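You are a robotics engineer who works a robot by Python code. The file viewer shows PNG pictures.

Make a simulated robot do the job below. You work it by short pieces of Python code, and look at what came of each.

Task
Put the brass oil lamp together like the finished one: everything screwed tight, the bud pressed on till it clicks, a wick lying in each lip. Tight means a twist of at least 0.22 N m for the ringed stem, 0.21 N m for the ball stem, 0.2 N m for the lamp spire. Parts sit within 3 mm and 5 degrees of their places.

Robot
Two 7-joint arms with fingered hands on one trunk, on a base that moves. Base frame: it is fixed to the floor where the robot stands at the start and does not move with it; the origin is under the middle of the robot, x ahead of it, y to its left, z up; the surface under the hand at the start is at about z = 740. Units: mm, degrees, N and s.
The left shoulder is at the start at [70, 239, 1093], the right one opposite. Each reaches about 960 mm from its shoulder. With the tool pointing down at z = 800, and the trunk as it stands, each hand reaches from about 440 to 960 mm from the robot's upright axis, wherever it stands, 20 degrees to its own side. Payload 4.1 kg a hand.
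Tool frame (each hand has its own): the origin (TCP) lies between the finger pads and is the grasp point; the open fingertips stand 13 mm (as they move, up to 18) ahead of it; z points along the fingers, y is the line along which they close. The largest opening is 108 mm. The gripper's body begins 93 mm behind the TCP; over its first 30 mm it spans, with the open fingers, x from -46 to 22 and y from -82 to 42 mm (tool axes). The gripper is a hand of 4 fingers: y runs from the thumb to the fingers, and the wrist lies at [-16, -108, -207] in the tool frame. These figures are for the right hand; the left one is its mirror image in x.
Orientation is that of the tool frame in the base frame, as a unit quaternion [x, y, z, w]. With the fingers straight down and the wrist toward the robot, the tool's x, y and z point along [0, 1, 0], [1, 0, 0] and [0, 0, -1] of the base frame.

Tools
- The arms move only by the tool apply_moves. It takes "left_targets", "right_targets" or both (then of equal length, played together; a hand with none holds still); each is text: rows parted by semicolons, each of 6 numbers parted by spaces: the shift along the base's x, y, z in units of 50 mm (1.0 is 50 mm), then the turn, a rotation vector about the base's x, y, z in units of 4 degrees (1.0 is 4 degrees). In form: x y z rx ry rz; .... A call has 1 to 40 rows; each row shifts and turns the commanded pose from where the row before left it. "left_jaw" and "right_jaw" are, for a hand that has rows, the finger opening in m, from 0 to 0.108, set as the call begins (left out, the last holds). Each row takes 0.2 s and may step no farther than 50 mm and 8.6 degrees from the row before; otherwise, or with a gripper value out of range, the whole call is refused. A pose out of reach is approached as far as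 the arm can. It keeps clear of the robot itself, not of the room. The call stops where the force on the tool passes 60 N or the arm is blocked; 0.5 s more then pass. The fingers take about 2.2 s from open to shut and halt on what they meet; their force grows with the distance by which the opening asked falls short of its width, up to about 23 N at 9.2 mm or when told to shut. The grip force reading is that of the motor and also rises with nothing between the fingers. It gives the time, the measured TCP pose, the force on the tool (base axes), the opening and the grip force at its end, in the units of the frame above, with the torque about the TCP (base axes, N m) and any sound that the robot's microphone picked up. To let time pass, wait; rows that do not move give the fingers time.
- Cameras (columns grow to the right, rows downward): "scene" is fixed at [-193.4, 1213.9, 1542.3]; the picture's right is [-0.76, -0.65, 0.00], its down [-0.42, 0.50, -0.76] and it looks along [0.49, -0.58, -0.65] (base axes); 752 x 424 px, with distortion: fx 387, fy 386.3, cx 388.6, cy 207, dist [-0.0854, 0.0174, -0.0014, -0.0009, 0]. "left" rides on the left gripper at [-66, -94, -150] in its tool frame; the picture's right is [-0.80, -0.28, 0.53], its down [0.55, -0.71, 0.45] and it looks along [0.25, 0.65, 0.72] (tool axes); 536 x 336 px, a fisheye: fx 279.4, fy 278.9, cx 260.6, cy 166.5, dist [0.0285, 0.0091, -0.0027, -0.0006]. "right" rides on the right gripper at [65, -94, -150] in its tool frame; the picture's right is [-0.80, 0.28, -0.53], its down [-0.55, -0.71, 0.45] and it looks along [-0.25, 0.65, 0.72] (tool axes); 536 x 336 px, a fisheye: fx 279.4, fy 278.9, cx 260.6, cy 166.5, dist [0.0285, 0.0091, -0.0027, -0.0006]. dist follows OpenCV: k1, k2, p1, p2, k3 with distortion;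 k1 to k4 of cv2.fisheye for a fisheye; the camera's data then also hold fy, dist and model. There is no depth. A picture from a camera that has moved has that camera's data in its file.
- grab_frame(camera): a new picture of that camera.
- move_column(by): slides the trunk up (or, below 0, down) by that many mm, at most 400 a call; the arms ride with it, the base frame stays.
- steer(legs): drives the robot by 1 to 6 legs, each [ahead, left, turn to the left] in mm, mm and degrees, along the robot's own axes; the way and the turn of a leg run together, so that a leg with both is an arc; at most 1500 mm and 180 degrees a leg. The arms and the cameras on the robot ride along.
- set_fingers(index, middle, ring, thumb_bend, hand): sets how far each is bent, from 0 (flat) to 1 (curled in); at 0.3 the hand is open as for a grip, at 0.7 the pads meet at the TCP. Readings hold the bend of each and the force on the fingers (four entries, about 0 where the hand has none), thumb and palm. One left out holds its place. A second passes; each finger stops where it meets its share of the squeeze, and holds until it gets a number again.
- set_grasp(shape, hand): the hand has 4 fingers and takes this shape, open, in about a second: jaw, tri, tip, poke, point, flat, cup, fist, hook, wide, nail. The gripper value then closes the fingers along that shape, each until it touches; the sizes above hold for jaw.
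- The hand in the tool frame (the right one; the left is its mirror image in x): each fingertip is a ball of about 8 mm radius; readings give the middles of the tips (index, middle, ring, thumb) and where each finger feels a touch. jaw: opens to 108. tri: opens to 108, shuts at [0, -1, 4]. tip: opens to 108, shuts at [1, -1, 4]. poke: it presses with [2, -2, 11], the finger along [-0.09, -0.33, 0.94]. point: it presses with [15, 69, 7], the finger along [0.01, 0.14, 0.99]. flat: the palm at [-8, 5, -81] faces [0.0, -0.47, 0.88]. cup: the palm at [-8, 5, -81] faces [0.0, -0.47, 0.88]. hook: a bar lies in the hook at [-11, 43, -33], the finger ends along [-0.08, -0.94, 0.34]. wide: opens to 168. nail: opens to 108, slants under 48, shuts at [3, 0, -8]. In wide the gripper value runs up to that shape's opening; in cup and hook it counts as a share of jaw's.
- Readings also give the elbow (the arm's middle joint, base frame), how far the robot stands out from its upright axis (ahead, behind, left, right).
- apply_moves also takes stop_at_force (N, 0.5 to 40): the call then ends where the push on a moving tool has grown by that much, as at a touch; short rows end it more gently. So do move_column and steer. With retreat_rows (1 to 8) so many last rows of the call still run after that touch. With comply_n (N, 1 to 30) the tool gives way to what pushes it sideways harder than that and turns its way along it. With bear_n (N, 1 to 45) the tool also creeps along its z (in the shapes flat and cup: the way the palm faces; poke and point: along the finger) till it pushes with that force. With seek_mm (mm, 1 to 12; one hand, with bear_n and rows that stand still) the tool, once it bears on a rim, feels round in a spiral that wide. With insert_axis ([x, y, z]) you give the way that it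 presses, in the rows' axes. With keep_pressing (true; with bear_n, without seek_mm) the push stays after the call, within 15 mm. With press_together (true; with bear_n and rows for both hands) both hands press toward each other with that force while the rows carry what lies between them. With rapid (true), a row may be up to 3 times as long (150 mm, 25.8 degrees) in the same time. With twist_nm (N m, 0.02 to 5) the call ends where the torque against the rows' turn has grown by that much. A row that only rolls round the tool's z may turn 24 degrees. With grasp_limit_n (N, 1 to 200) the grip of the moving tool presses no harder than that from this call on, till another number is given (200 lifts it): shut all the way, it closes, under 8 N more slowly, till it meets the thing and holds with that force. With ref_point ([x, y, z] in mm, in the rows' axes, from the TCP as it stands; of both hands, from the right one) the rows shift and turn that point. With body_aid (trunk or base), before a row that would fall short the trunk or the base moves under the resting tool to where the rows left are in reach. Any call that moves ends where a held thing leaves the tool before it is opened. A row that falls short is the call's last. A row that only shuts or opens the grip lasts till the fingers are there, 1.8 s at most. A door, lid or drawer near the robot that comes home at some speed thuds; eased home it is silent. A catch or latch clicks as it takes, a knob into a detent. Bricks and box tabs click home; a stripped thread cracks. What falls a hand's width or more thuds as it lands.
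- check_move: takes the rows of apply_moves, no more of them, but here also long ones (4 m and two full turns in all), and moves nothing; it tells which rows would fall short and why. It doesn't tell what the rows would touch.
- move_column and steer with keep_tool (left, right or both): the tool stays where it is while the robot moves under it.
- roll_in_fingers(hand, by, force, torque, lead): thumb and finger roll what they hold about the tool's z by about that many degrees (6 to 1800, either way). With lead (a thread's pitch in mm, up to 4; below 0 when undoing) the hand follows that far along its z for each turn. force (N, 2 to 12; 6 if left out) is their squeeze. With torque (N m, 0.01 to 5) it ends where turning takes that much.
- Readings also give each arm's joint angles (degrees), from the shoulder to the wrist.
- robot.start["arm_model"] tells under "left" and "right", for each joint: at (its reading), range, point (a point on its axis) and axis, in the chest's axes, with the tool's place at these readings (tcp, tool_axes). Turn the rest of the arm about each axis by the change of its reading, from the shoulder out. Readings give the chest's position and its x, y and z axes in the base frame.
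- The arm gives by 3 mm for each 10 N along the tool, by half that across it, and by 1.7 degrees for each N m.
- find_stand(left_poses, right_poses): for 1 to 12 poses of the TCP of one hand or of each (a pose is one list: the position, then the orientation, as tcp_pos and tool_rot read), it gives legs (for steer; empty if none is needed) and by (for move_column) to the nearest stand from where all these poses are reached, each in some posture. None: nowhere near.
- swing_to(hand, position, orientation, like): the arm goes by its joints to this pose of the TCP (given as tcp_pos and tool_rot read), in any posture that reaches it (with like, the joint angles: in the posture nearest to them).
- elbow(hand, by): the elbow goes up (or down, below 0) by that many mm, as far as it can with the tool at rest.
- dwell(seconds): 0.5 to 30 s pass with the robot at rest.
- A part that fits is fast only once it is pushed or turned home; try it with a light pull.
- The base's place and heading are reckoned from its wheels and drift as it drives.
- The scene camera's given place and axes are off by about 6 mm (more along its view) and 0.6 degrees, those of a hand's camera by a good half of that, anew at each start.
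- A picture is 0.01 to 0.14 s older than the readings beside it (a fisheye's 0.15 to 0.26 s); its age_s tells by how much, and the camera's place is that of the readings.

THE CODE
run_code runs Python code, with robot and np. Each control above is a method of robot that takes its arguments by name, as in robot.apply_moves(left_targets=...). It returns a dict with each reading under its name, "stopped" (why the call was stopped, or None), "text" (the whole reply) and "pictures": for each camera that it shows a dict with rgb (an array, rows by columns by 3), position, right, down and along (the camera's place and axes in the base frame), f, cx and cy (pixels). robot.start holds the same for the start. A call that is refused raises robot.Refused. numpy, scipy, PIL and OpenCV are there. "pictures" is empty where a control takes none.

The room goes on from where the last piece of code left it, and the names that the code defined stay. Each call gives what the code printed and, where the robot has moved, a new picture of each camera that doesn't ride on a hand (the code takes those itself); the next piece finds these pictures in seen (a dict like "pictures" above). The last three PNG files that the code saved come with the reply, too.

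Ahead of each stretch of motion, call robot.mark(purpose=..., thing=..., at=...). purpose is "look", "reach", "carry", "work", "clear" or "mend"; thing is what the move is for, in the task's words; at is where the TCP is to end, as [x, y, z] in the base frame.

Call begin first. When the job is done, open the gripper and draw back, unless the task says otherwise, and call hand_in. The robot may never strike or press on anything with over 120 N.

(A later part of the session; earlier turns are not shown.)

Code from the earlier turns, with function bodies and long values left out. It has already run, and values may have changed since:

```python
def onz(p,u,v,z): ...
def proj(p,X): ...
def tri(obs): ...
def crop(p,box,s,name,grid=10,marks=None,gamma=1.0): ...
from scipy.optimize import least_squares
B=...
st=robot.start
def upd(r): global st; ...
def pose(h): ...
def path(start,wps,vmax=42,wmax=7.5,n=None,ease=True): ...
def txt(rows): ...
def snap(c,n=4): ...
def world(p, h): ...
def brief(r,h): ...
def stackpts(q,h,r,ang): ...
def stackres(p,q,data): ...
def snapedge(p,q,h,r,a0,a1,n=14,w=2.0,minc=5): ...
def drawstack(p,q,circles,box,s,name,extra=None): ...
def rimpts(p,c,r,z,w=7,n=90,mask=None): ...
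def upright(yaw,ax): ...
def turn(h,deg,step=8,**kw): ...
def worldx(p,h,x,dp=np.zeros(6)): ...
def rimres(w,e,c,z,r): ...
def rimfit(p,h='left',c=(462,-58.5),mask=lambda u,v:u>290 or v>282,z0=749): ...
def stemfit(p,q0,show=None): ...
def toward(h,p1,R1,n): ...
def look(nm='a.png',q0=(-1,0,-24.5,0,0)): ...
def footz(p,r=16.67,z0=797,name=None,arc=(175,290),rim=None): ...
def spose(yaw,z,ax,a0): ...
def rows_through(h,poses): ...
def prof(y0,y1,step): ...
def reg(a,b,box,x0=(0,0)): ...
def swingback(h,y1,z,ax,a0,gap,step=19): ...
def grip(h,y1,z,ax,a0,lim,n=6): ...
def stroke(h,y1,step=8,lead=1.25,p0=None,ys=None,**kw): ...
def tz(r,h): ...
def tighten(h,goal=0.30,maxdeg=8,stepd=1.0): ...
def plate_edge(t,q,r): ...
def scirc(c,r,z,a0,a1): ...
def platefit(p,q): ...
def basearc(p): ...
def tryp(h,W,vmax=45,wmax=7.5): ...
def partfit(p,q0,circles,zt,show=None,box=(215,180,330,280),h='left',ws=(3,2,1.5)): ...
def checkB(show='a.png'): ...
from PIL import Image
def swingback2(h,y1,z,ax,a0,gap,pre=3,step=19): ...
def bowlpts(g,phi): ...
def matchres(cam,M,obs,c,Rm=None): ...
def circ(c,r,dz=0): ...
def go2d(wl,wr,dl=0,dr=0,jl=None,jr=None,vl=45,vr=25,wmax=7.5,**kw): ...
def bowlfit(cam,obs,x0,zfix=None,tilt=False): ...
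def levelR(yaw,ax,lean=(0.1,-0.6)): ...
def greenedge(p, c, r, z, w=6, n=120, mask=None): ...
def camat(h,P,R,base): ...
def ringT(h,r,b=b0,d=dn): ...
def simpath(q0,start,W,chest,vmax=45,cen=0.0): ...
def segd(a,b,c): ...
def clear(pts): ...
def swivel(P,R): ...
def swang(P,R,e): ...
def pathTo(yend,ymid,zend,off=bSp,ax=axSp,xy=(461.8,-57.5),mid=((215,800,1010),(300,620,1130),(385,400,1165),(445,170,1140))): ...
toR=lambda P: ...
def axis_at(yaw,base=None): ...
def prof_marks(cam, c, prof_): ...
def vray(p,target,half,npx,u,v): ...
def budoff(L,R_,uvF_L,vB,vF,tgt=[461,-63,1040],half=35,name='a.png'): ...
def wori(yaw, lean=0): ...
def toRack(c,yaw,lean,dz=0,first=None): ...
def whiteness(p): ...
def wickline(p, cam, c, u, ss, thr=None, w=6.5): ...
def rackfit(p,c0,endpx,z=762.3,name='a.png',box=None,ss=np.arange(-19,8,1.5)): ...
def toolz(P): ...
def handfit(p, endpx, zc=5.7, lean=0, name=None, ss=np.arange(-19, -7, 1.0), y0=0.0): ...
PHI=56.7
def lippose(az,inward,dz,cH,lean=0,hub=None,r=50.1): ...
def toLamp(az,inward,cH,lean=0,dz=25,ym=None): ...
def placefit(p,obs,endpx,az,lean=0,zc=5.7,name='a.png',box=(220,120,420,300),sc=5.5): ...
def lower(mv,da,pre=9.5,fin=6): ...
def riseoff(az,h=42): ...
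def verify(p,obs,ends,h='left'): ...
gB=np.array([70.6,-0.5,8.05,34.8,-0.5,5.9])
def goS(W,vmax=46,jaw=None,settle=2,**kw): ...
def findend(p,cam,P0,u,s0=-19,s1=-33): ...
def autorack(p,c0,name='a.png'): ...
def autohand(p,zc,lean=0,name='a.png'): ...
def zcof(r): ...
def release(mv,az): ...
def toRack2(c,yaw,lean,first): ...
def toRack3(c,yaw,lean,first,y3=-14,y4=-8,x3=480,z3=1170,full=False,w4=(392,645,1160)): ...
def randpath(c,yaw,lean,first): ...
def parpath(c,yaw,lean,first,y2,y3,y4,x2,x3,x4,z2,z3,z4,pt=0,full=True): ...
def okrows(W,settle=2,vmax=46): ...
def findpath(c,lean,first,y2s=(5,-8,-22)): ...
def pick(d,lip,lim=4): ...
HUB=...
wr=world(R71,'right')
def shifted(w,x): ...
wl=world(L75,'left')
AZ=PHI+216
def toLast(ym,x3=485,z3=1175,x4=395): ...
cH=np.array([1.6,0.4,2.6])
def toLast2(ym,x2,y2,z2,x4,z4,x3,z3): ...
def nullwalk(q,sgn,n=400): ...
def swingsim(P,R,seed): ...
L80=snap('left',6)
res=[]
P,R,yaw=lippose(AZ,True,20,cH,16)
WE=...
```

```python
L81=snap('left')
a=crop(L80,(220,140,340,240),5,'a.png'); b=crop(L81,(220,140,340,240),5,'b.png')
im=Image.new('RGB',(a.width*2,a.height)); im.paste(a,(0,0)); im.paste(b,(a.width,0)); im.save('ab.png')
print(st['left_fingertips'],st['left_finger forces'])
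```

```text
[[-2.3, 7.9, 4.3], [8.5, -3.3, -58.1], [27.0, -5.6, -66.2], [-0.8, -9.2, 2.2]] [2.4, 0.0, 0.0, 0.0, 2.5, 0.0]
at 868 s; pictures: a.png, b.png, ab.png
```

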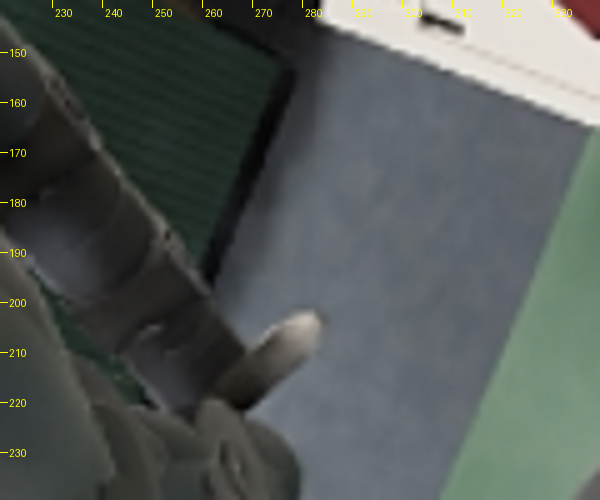

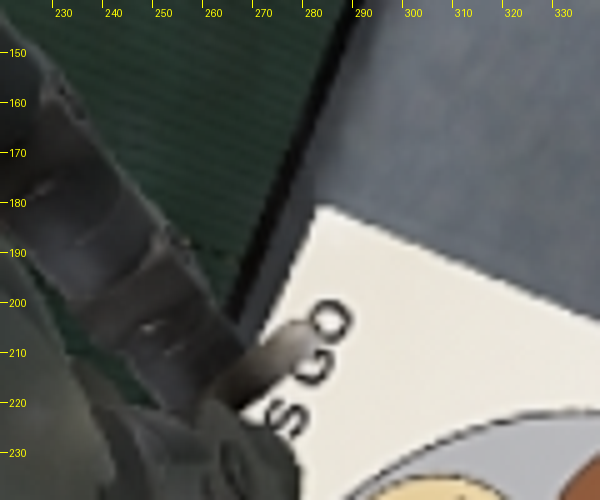

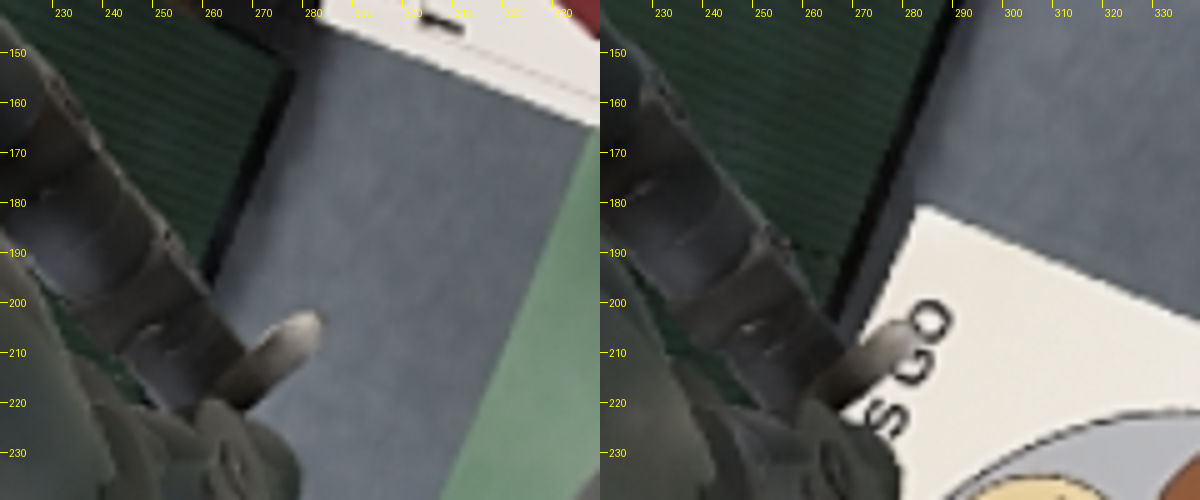

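```python
cH=np.array([1.6,0.2,1.8])
P,R,yaw=lippose(AZ,True,20,cH,16); print(P)
WE=[((495,330,1180),wori(-12,16)),((485,130,1160),wori(-6,16)),((470,-45,1135),R),(P+[0,-20,85],R),(P+[0,-8,40],R),(P,R)]
robot.mark(purpose='carry',thing='wick',at=(P-[0,0,9]).round().tolist())
r=goS(WE,46)
if r is not None:
    L82=snap('left'); R82=snap('right')
    Image.fromarray(L82['rgb']).resize((1072,672),Image.BICUBIC).save('l.png')
    crop(R82,(10,50,150,170),6,'r.png')
```

```text
[ 464.44855224 -110.88658553  998.07463075]
t 873.1 [465.8, -129.3, 1089.2] yaw 1.5 F [-0.3, -0.5, -0.2] mean None T [-0.01, 0.01, 0.0] gap 0.2 grip 3.1 touch [[-0.4, 2.6, 1.8], None, None, [0.1, -1.8, 0.8]]  ["left hand out of reach, approached as far as the arm can: row 19 (row 19: the arm would meet the robot's body; short by 11.0 mm and 0.0 degrees)"]
24 [109.5, -11.7, -75.3, 68.3, 63.6, -105.5, 94.3] [324.8, 173.3, 1277.5]
at 873 s; pictures: scene, l.png, r.png
```

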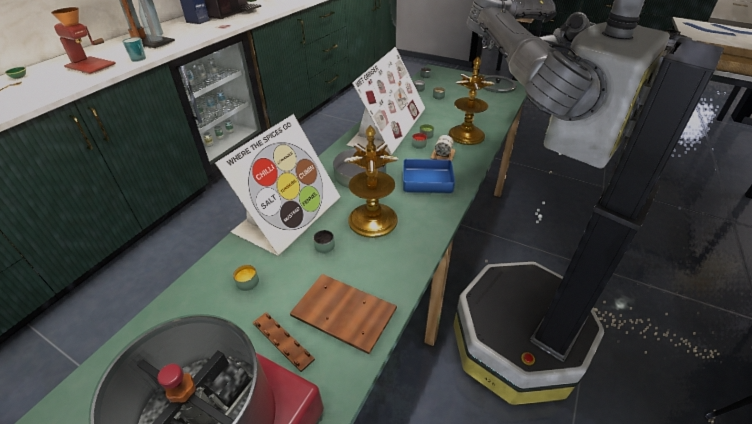

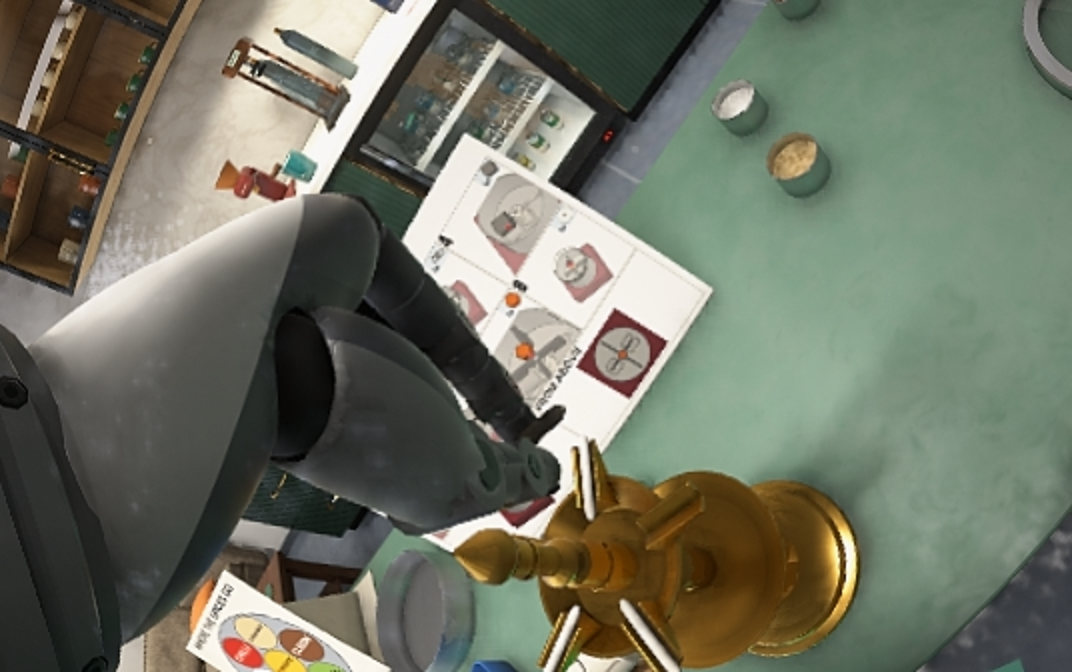

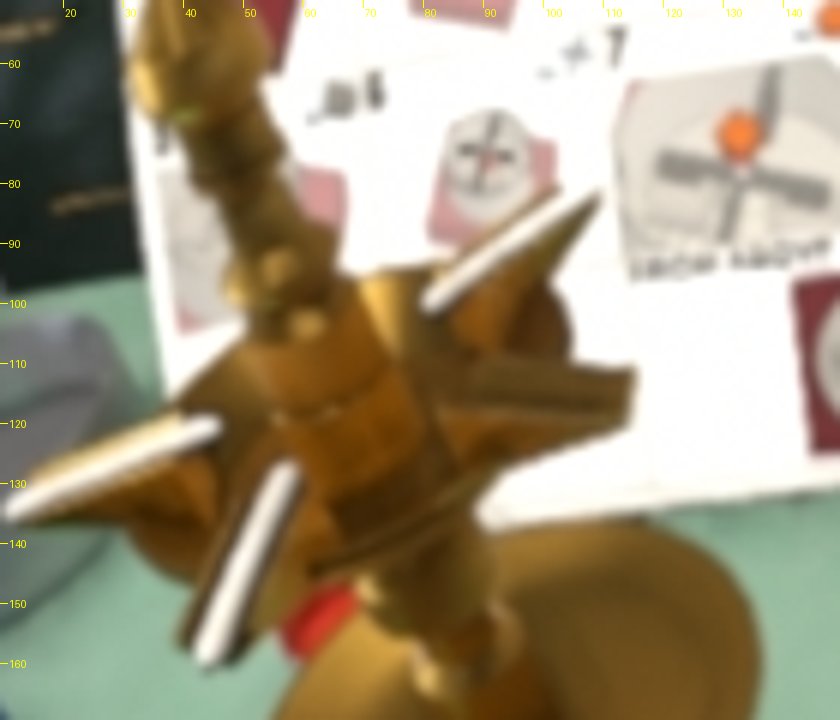

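```python
crop(L82,(220,160,340,260),6,'a.png',gamma=0.7)
print(st['left_fingertips'],st['left_finger forces'],st['chest position'],st['robot x, y, heading'])
p,Rc=pose('left')
for W in ([(P+[0,-6,45],R),(P,R),(P-[0,0,12],R)],[(P+[0,0,70],R),(P,R),(P-[0,0,12],R)],[(P+[0,-4,70],wori(2.7,20)),(P,wori(2.7,20))],[(P+[0,-4,70],wori(2.7,24)),(P,wori(2.7,24))]):
    rows=path(pose('left'),W,25,7.5)[0]
    print(robot.check_move(left_targets=txt(rows))['text'][:700]); print('--')
print(robot.find_stand(left_poses=[list(P)+list(R.as_quat()),list(P-[0,0,12])+list(R.as_quat()),list(P+[0,-20,90])+list(R.as_quat())]))
```

```text
[[-2.3, 7.9, 4.3], [8.5, -3.3, -58.1], [27.0, -5.6, -66.2], [-1.5, -9.3, 4.1]] [2.2, 0.0, 0.0, 0.0, 2.2, 0.1] [-62.5, 176.0, 1203.5] [-59.9, 182.9, -0.1]
every row is in reach
left fingertips at the last pose, as now bent (base frame): [[472.0, -109.0, 982.0], [458.0, -116.0, 1044.0], [454.0, -102.0, 1056.0], [455.0, -109.0, 981.0]]
--
every row is in reach
left fingertips at the last pose, as now bent (base frame): [[472.0, -109.0, 982.0], [458.0, -116.0, 1044.0], [454.0, -102.0, 1056.0], [455.0, -109.0, 981.0]]
--
every row is in reach
left fingertips at the last pose, as now bent (base frame): [[472.0, -109.0, 994.0], [458.0, -120.0, 1055.0], [454.0, -106.0, 1069.0], [455.0, -108.0, 993.0]]
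--
left hand would fall short: row 2 (row 2: the arm would meet the robot's body; short by 16.0 mm and 5.0 degrees; the last pose is in reach with the trunk moved by -50.0 mm; with body_aid the robot looks for a place from which the rows are in reach)
left fingertips at the last pose, as now bent (base frame): [[472.0, -109.0, 994.0], [458.0, -125.0, 1054.0], [454.0, -112.0, 1069.0], [455.0, -108.0, 994.0]]
--
{'stopped': None, 'text': 'legs: [[75.0, -75.0, 0.0]]\nby: 0.0', 'legs': [[75.0, -75.0, 0.0]], 'by': 0.0, 'pictures': {}}
at 873 s; pictures: scene, a.png
```

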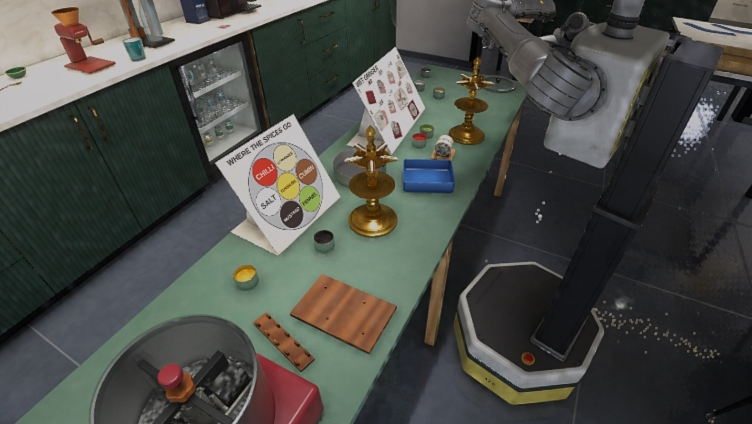

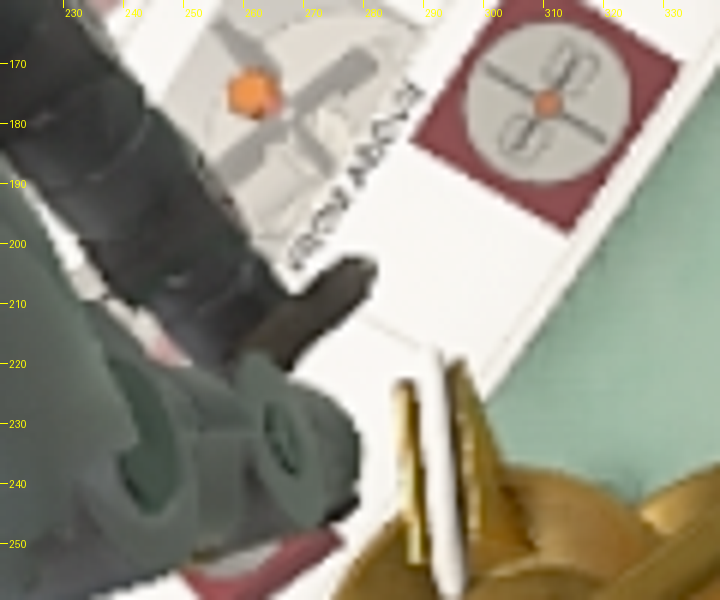

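```python
robot.mark(purpose='carry',thing='wick',at=(P-[0,0,9]).round().tolist())
r=goS([(P+[0,-6,45],R),(P,R)],22,stop_at_force=3) if False else goS([(P+[0,-6,45],R),(P,R)],22)
if r is not None:
    L83=snap('left'); R83=snap('right')
    wl=world(L83,'left'); wr=world(R83,'right')
    B=bowlpts(gB,PHI)
    mk=lambda w,h:[proj(w,X+h) for k in ('o','i','vo') for X in B[k]]
    crop(L83,(220,170,360,320),6,'l.png',gamma=0.7,marks=mk(wl,HUB))
    crop(R83,(0,50,150,170),6,'r.png',gamma=0.8,marks=mk(wr,np.array([461,-63,979.])))
    print(st['left_fingertips'])
```

```text
t 875.2 [465.1, -109.2, 997.9] yaw 1.9 F [-0.4, -0.1, -0.3] mean [-0.13, 0.03, -0.21] T [-0.01, 0.02, 0.02] gap 1.2 grip 3.0 touch [[-0.8, 2.5, 0.9], None, None, [-0.2, -1.8, 1.1]]  []
8 [112.3, -9.8, -92.7, 75.9, 74.0, -92.3, 106.2] [330.3, 182.7, 1289.6]
Traceback (most recent call last):
  File "code226", line 8, in <module>
    crop(L83,(220,170,360,320),6,'l.png',gamma=0.7,marks=mk(wl,HUB))
    ~~~~^^^^^^^^^^^^^^^^^^^^^^^^^^^^^^^^^^^^^^^^^^^^^^^^^^^^^^^^^^^^
  File "code2", line 48, in crop
    x=(m[0]+.5-box[0])*s;y=(m[1]+.5-box[1])*s
                            ~^^^
IndexError: index 1 is out of bounds for axis 0 with size 1
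at 875 s; pictures: scene
```

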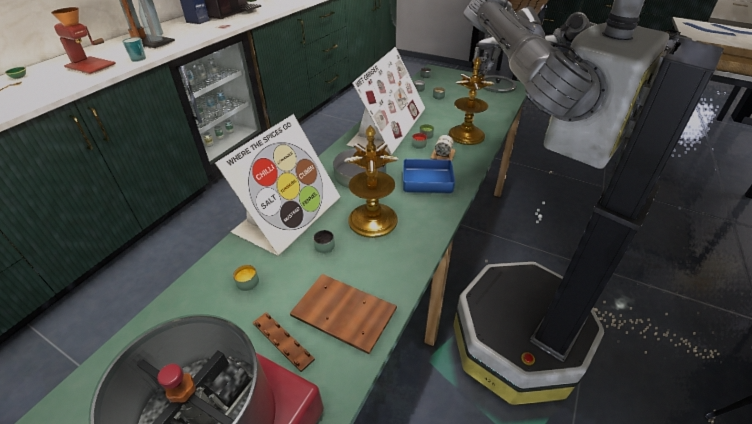

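```python
mk=lambda w,h:np.concatenate([proj(w,B[k]+h) for k in ('o','i','vo')])
crop(L83,(220,170,360,320),6,'l.png',gamma=0.7,marks=mk(wl,HUB))
crop(R83,(0,50,150,170),6,'r.png',gamma=0.8,marks=mk(wr,np.array([461,-63,979.])))
print(st['left_fingertips'])
```

```text
[[-1.4, 7.0, 4.6], [8.5, -3.3, -58.1], [27.0, -5.6, -66.2], [-1.5, -9.4, 3.0]]
at 875 s; pictures: l.png, r.png
```

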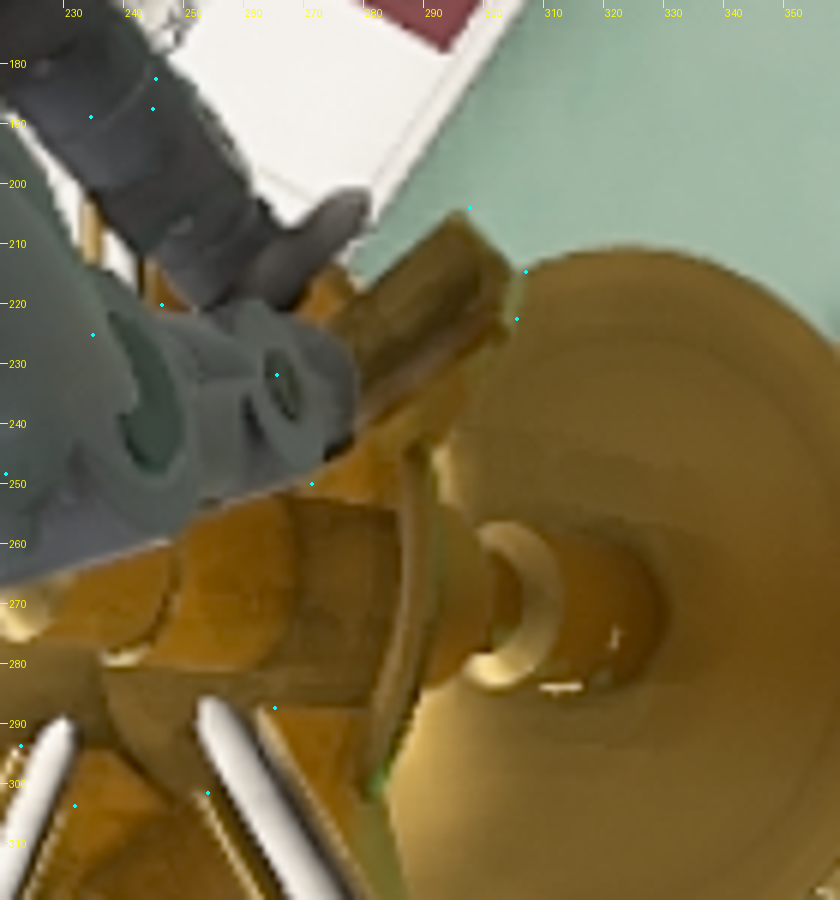

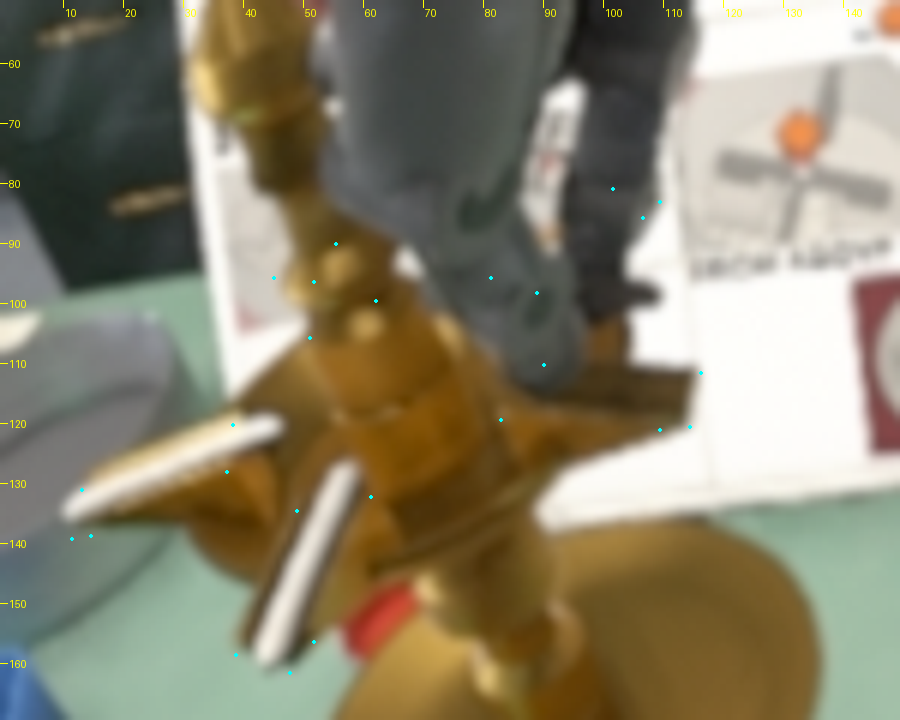

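```python
crop(L83,(255,190,320,240),14,'l.png',gamma=0.7,grid=5)
crop(R83,(80,85,125,130),18,'r.png',gamma=0.7,grid=5)
crop(L83,(190,270,310,336),8,'l2.png',gamma=0.7,grid=5)
```

```text
at 875 s; pictures: l.png, r.png, l2.png
```

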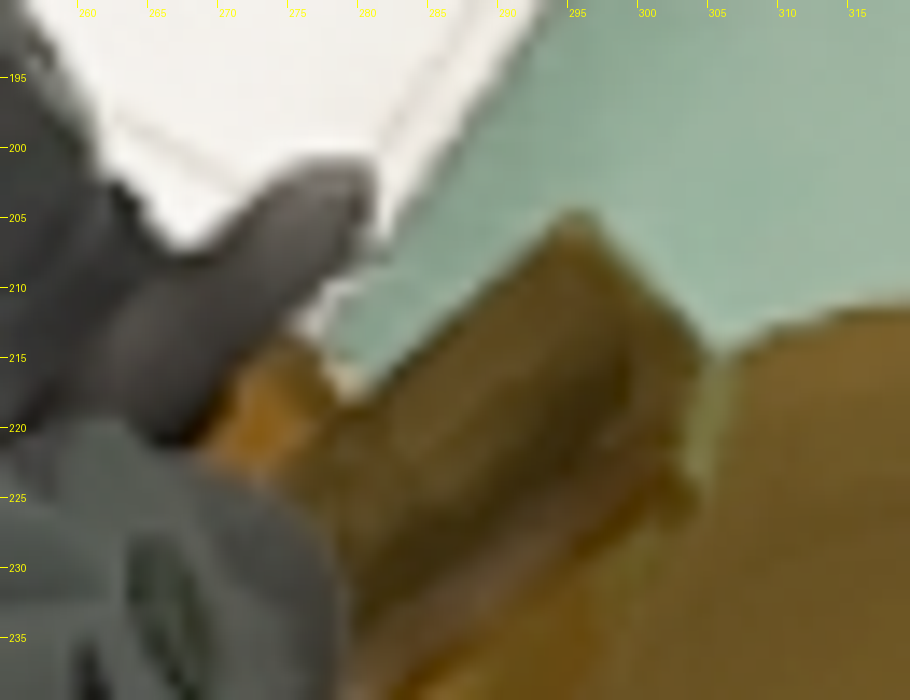

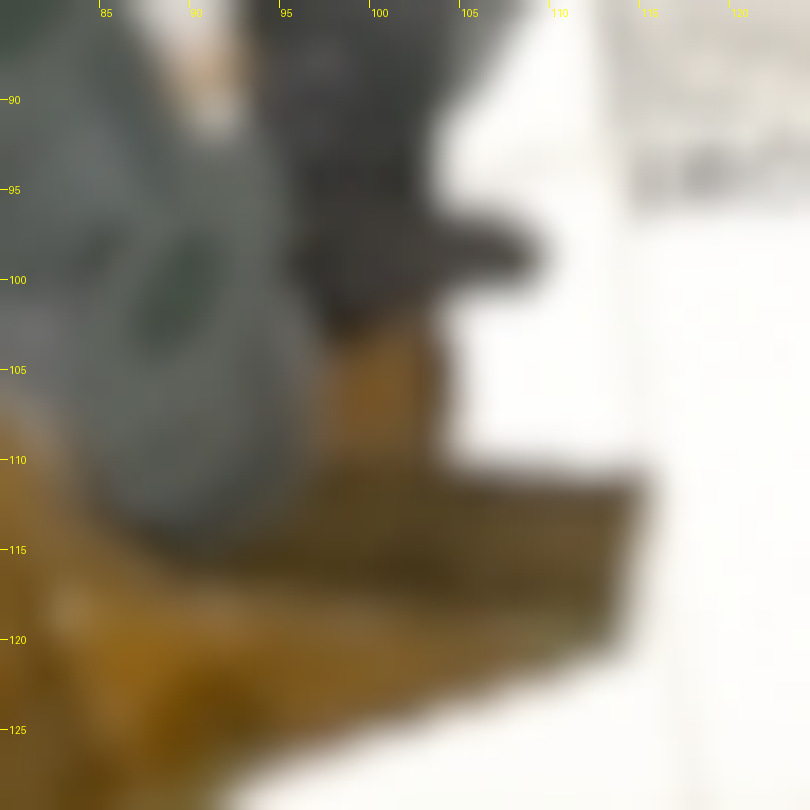

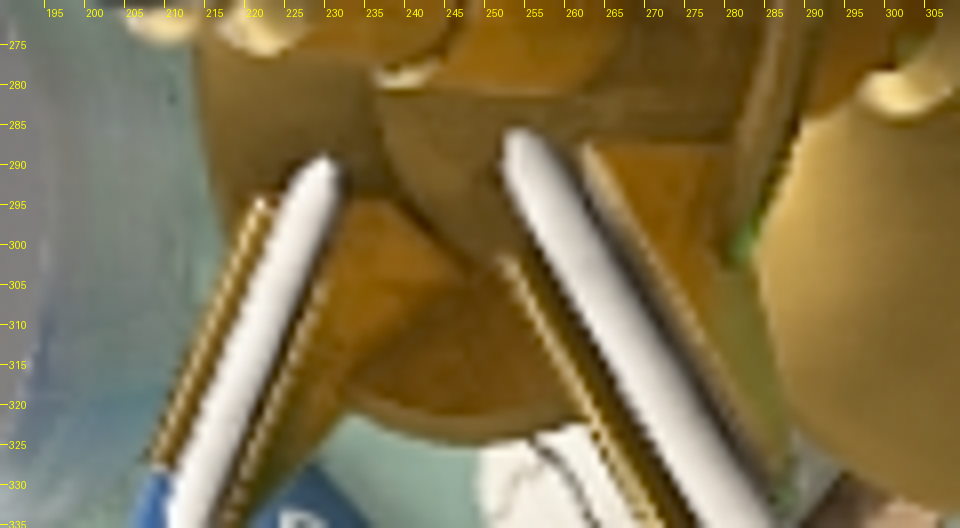

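```python
ol={'o':[(295.8,204.2),(303.3,223.0),(208.8,327.5)],'i':[(262.8,287.3),(252.5,301.5),(221.8,294.0)],'vo':[(305.2,215.0)]}
orr={'o':[(115.8,110.8),(109.3,120.5),(101.8,80.5),(110,82),(38.8,157.8),(50.8,156.2)],'vo':[(114,120.6)],'i':[]}
orr={'o':[(115.8,110.8),(102.5,80.7),(109.8,81.8),(38.8,157.8),(50.8,156.2)],'vo':[(114,120.6)],'i':[(38.8,119.0),(60.3,131.5)]}
xl,e=bowlfit(wl,ol,np.r_[HUB,PHI]); print(xl.round(1),e)
xr,e=bowlfit(wr,orr,np.r_[461,-63,979,PHI]); print(xr.round(1),e)
E,d=tri([(shifted(wl,xl),280.3,202.3),(shifted(wr,xr),109.7,98.8)]); print('end rel hub',E.round(1),np.round(d,2))
a=np.radians(xl[3]+216); u=np.array([np.cos(a),np.sin(a),0]); v=np.array([-u[1],u[0],0])
print('r',E@u,'side',E@v,'z',E[2])
p,Rc=pose('left')
tips=p+Rc.apply(np.array(st['left_fingertips']))-xl[:3]; print('tips r,side,z',np.c_[tips@u,tips@v,tips[:,2]].round(1))
T=[t for t in st['left_touch'] if t is not None]; tt=p+Rc.apply(np.array(T))-xl[:3]; print('touch',np.c_[tt@u,tt@v,tt[:,2]].round(1))
print('end in tool',Rc.inv().apply(E+xl[:3]-p).round(1))
# wick line in left picture
for px in [(270.5,211.3),(275,207),(266.5,215)]:
    for zz in (E[2],):
        Q=onz(wl,*px,xl[2]+zz)-xl[:3]; print(px,round(Q@u,1),round(Q@v,1))
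```

```text
[462.6 -57.5 978.2  56.9] 0.25250221168971215
[461.8 -62.8 979.6  55.8] 0.33147016240682703
end rel hub [  4.6 -73.2  20.6] [0.45 0.45]
r 73.36707397280956 side 0.8389496138841233 z 20.55039057802521
tips r,side,z [[51.9  7.1 15.3]
 [59.6 -6.9 77.6]
 [44.  -9.7 90.4]
 [52.2 -9.4 15.9]]
touch [[52.3  2.4 18.8]
 [51.6 -1.9 18.5]]
end in tool [-20.6   1.4  -6.7]
(270.5, 211.3) 64.0 1.1
(275, 207) 68.6 1.2
(266.5, 215) 59.8 1.1
at 875 s; pictures: none, as the robot has not moved
```

```python
print(gB)
mv=2.6*u-0.3*v+np.array([0,0,-19.4])
robot.mark(purpose='carry',thing='wick',at=(p+[mv[0],mv[1],-7]).round().tolist())
r=lower(mv,0,pre=15,fin=6)
L84=snap('left'); R84=snap('right')
crop(L84,(255,190,320,240),14,'l.png',gamma=0.7,grid=5)
crop(R84,(80,85,125,130),18,'r.png',gamma=0.7,grid=5)
print(st['left_fingertips'],st['left_finger forces'],r['stopped'])
```

```text
[70.6  -0.5   8.05 34.8  -0.5   5.9 ]
t 877.7 [463.9, -111.1, 991.0] yaw 1.9 F [0.5, -0.2, 1.9] mean None T [0.0, 0.01, 0.01] gap 0.9 grip 2.8 touch [[-0.7, 2.8, 0.7], None, None, [-0.8, -4.6, 3.3]] stopped in row 10 (left hand): the force on the tool changed by as much as was asked; the commanded pose now lies on the row's line, as far along as the tool got []
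[[-2.9, 8.1, 3.9], [8.5, -3.3, -58.1], [27.0, -5.6, -66.2], [-0.6, -8.3, 3.1]] [2.5, 0.1, 0.0, 0.0, 3.8, 0.0] stopped in row 10 (left hand): the force on the tool changed by as much as was asked; the commanded pose now lies on the row's line, as far along as the tool got
at 878 s; pictures: scene, l.png, r.png
```

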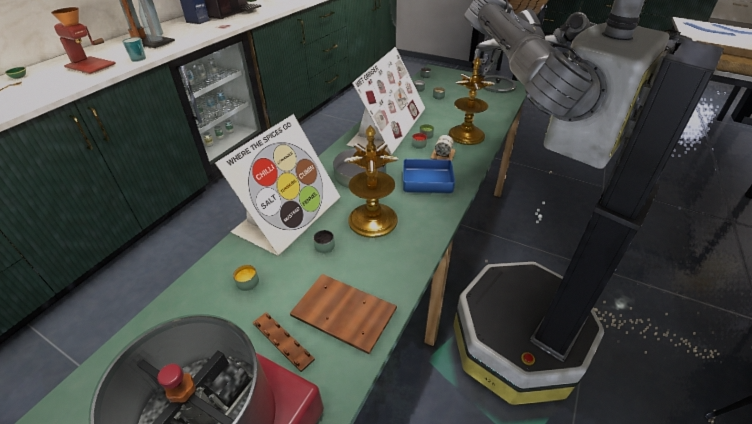

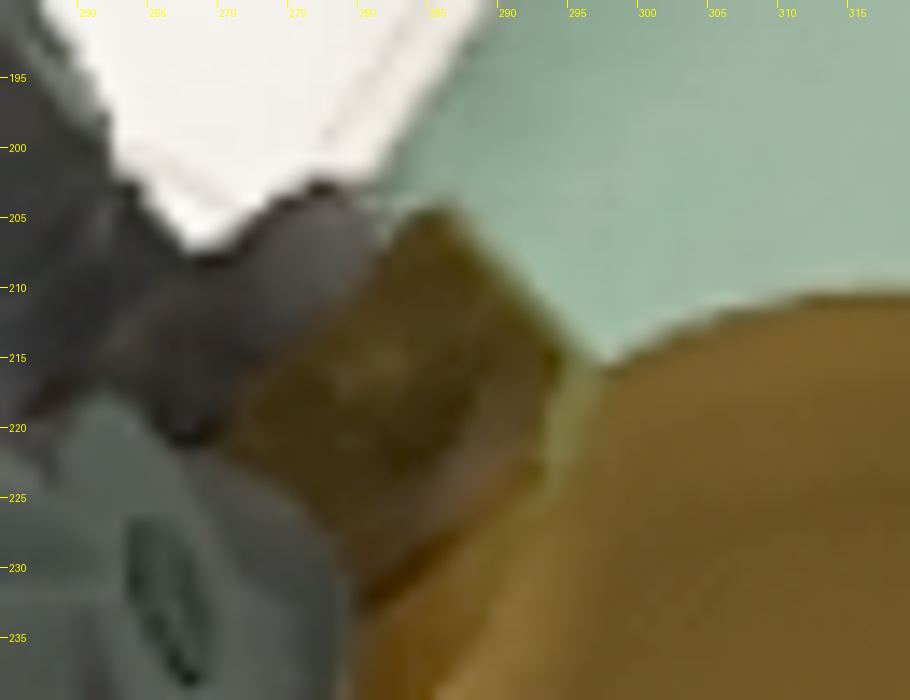

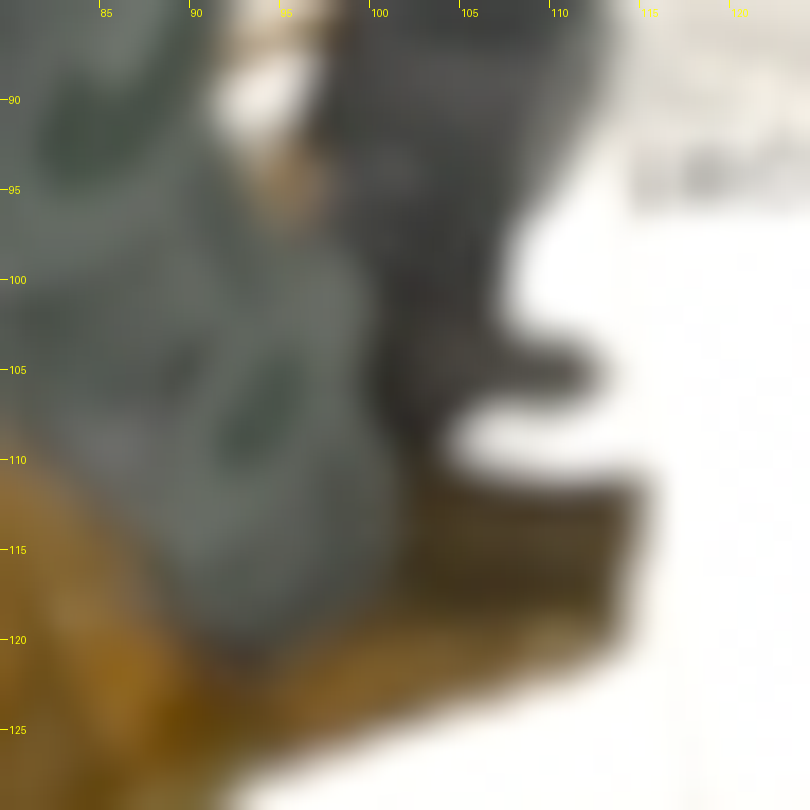

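```python
wl2=world(L84,'left'); wr2=world(R84,'right')
print(proj(wl2,bowlpts(gB,xl[3])['o'][6:8]+xl[:3]).round(1),proj(wl2,bowlpts(gB,xl[3])['vo'][3:4]+xl[:3]).round(1))
pr=proj(wl2,bowlpts(gB,xl[3])['o'][6:8]+xl[:3]); 
s=least_squares(lambda d:np.r_[(proj(wl2,np.r_[bowlpts(gB,xl[3])['o'][6:8],bowlpts(gB,xl[3])['vo'][3:4]]+xl[:3]+d)[np.argsort(np.r_[pr[:,1],215])]-[[286.2,203.8],[295.5,215],[293.3,223]]).ravel(),d*0.4],np.zeros(3)); print(s.x.round(2))
x2=xl.copy(); x2[:3]+=s.x
E,d=tri([(shifted(wl2,x2),280.8,203.7),(shifted(wr2,xr),113.2,105.3)]); print('r',E@u,'side',E@v,'z',E[2],d)
mv2=(76.1-E@u)*u-(E@v)*0.7*v
print(mv2)
if np.linalg.norm(mv2)<2.5:
    r=release(np.r_[mv2[:2],0],AZ)
    L85=snap('left'); R85=snap('right')
    crop(L85,(220,170,380,336),5.5,'l.png',gamma=0.8)
    crop(R85,(0,50,150,170),6,'r.png',gamma=0.8)
```

```text
[[294.1 220.9]
 [286.5 202.2]] [[296.  213.1]]
[-0.96  0.87  0.06]
r 76.03680205486931 side -0.5107620986831063 z 13.464969238805017 [np.float64(0.3875505661341802), np.float64(0.3875505661341775)]
[ 0.36031202 -0.04471475  0.        ]
t 879.8 [463.9, -111.1, 990.6] yaw 1.9 F [0.2, 0.0, -0.2] mean [0.34, -0.27, 0.82] T [0.02, -0.01, -0.01] gap 13.7 grip 0.0 touch None  []
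t 881.3 [463.7, -114.4, 1033.2] yaw 2.0 F [0.3, 0.0, 0.3] mean None T [0.0, 0.0, 0.02] gap 13.7 grip 0.1 touch None  []
at 881 s; pictures: scene, l.png, r.png
```

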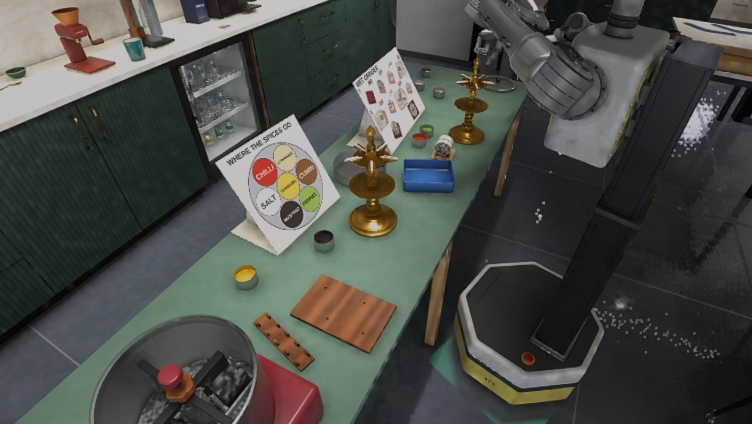

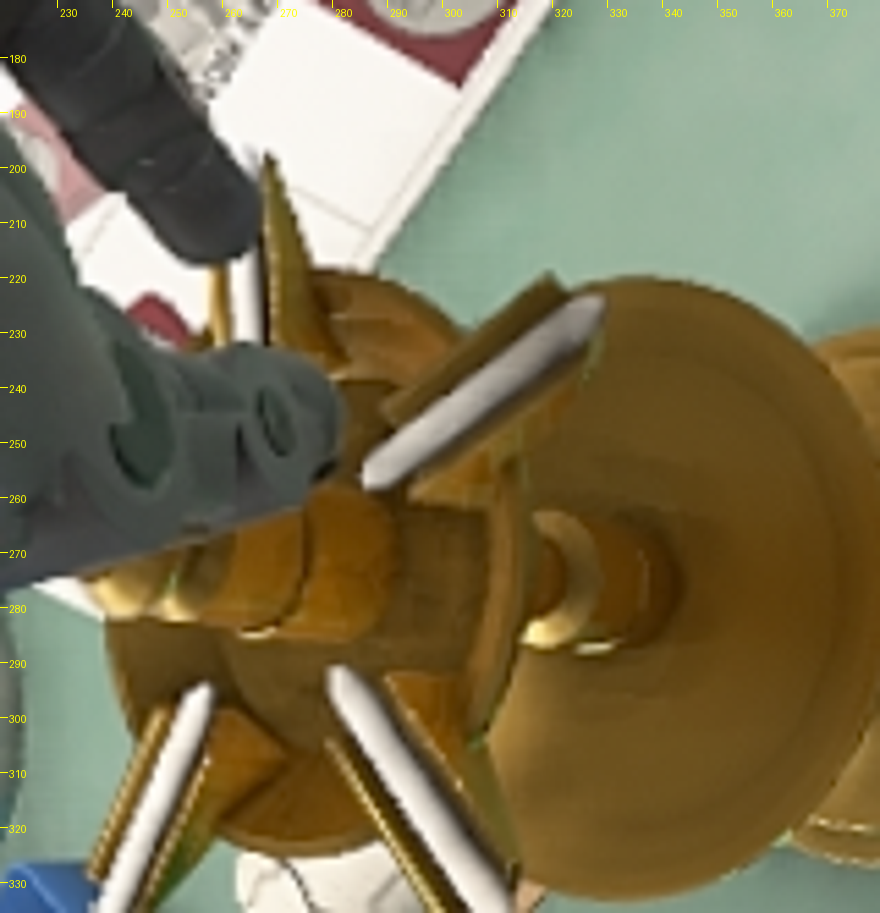

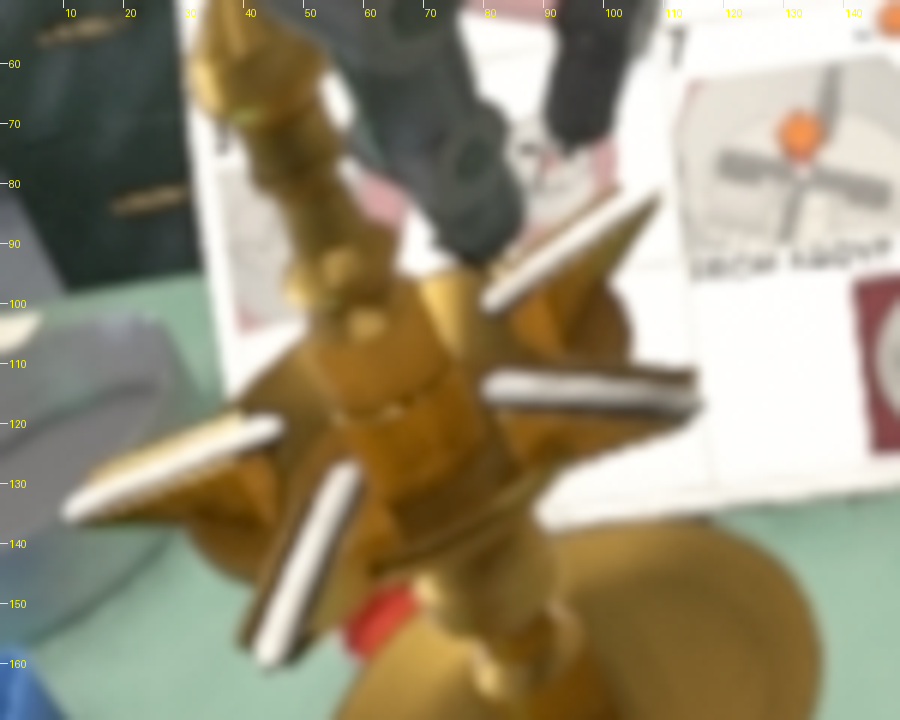

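```python
x=verify(L85,{'o':[(319.5,219.0),(326.3,237.0),(235.8,328.8)],'i':[(289,243.5),(294.3,259.0),(289.8,292.5),(279.3,304.3),(248.8,298.3)]},[(329,224),(285.8,257.3),(280,291),(257.5,294)])
p,Rc=pose('left')
for W in ([(p+[0,-2,45],Rc),(p+[-25,15,95],Rc),(p+[-50,110,125],wori(0,12)),(p+[-45,260,120],wori(-3,6))],
          [(p+[0,0,45],Rc),(p+[0,15,90],Rc),(p+[0,110,120],wori(0,12)),(p+[-10,280,115],wori(-3,6))],
          [(p+[0,4,45],Rc),(p+[5,25,90],wori(-3,14)),(p+[10,110,120],wori(-6,12)),(p+[0,280,115],wori(-6,6))]):
    print(tryp('left',W,40))
```

```text
bowl [460.8 -55.4 978.   57. ] 0.38
  lip az 273  r 77.0  side -1.0
  lip az 273  r 26.3  side -1.0
  lip az 201  r 26.0  side 0.3
  lip az 129  r 24.5  side 1.1
12 rows: every row is in reach
12 rows: every row is in reach
12 rows: every row is in reach
at 881 s; pictures: scene
```

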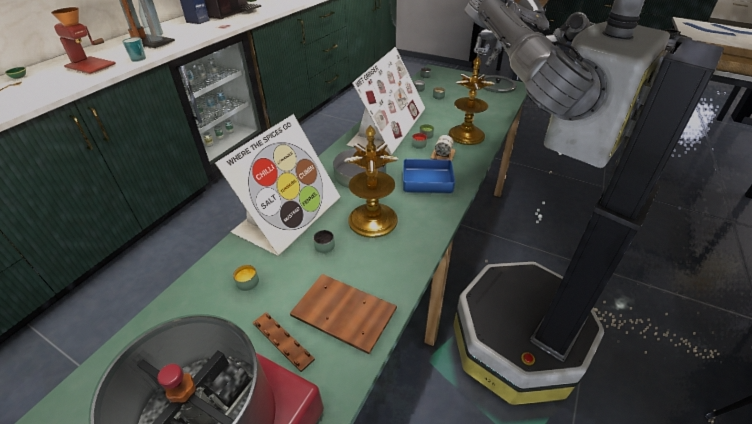

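```python
W=[(p+[0,4,45],Rc),(p+[5,25,90],wori(-3,14)),(p+[10,110,120],wori(-6,12)),(p+[0,280,115],wori(-6,6))]
robot.mark(purpose='clear',thing='oil lamp',at=W[-1][0].round().tolist())
r=goS(W,40,jaw=0.06)
L86=snap('left'); R86=snap('right'); S86=snap('scene',8)
Image.fromarray(L86['rgb']).resize((1072,672),Image.BICUBIC).save('l.png')
crop(R86,(0,10,200,300),3.2,'r.png',gamma=0.8,grid=0)
a=crop(S86,(335,115,415,245),7,'a.png',grid=0); b=crop(S86,(437,45,507,155),8.27,'b.png',grid=0)
im=Image.new('RGB',(a.width+b.width,a.height)); im.paste(a,(0,0)); im.paste(b,(a.width,0)); im.save('ab.png')
Image.fromarray(L86['rgb']).resize((1072,672),Image.BICUBIC).save('l.png')
crop(R86,(0,10,200,300),3.2,'r.png',gamma=0.8,grid=0)
```

```text
t 884.2 [464.1, 164.3, 1147.9] yaw -6.7 F [-0.5, -1.0, -0.2] mean [-0.08, 0.78, 0.18] T [0.0, -0.03, -0.05] gap 56.4 grip 0.0 touch None  []
14 [110.8, 44.8, -83.0, 132.1, 71.4, -88.4, 104.5] [356.5, 513.8, 1396.4]
at 884 s; pictures: scene, ab.png, l.png, r.png
```

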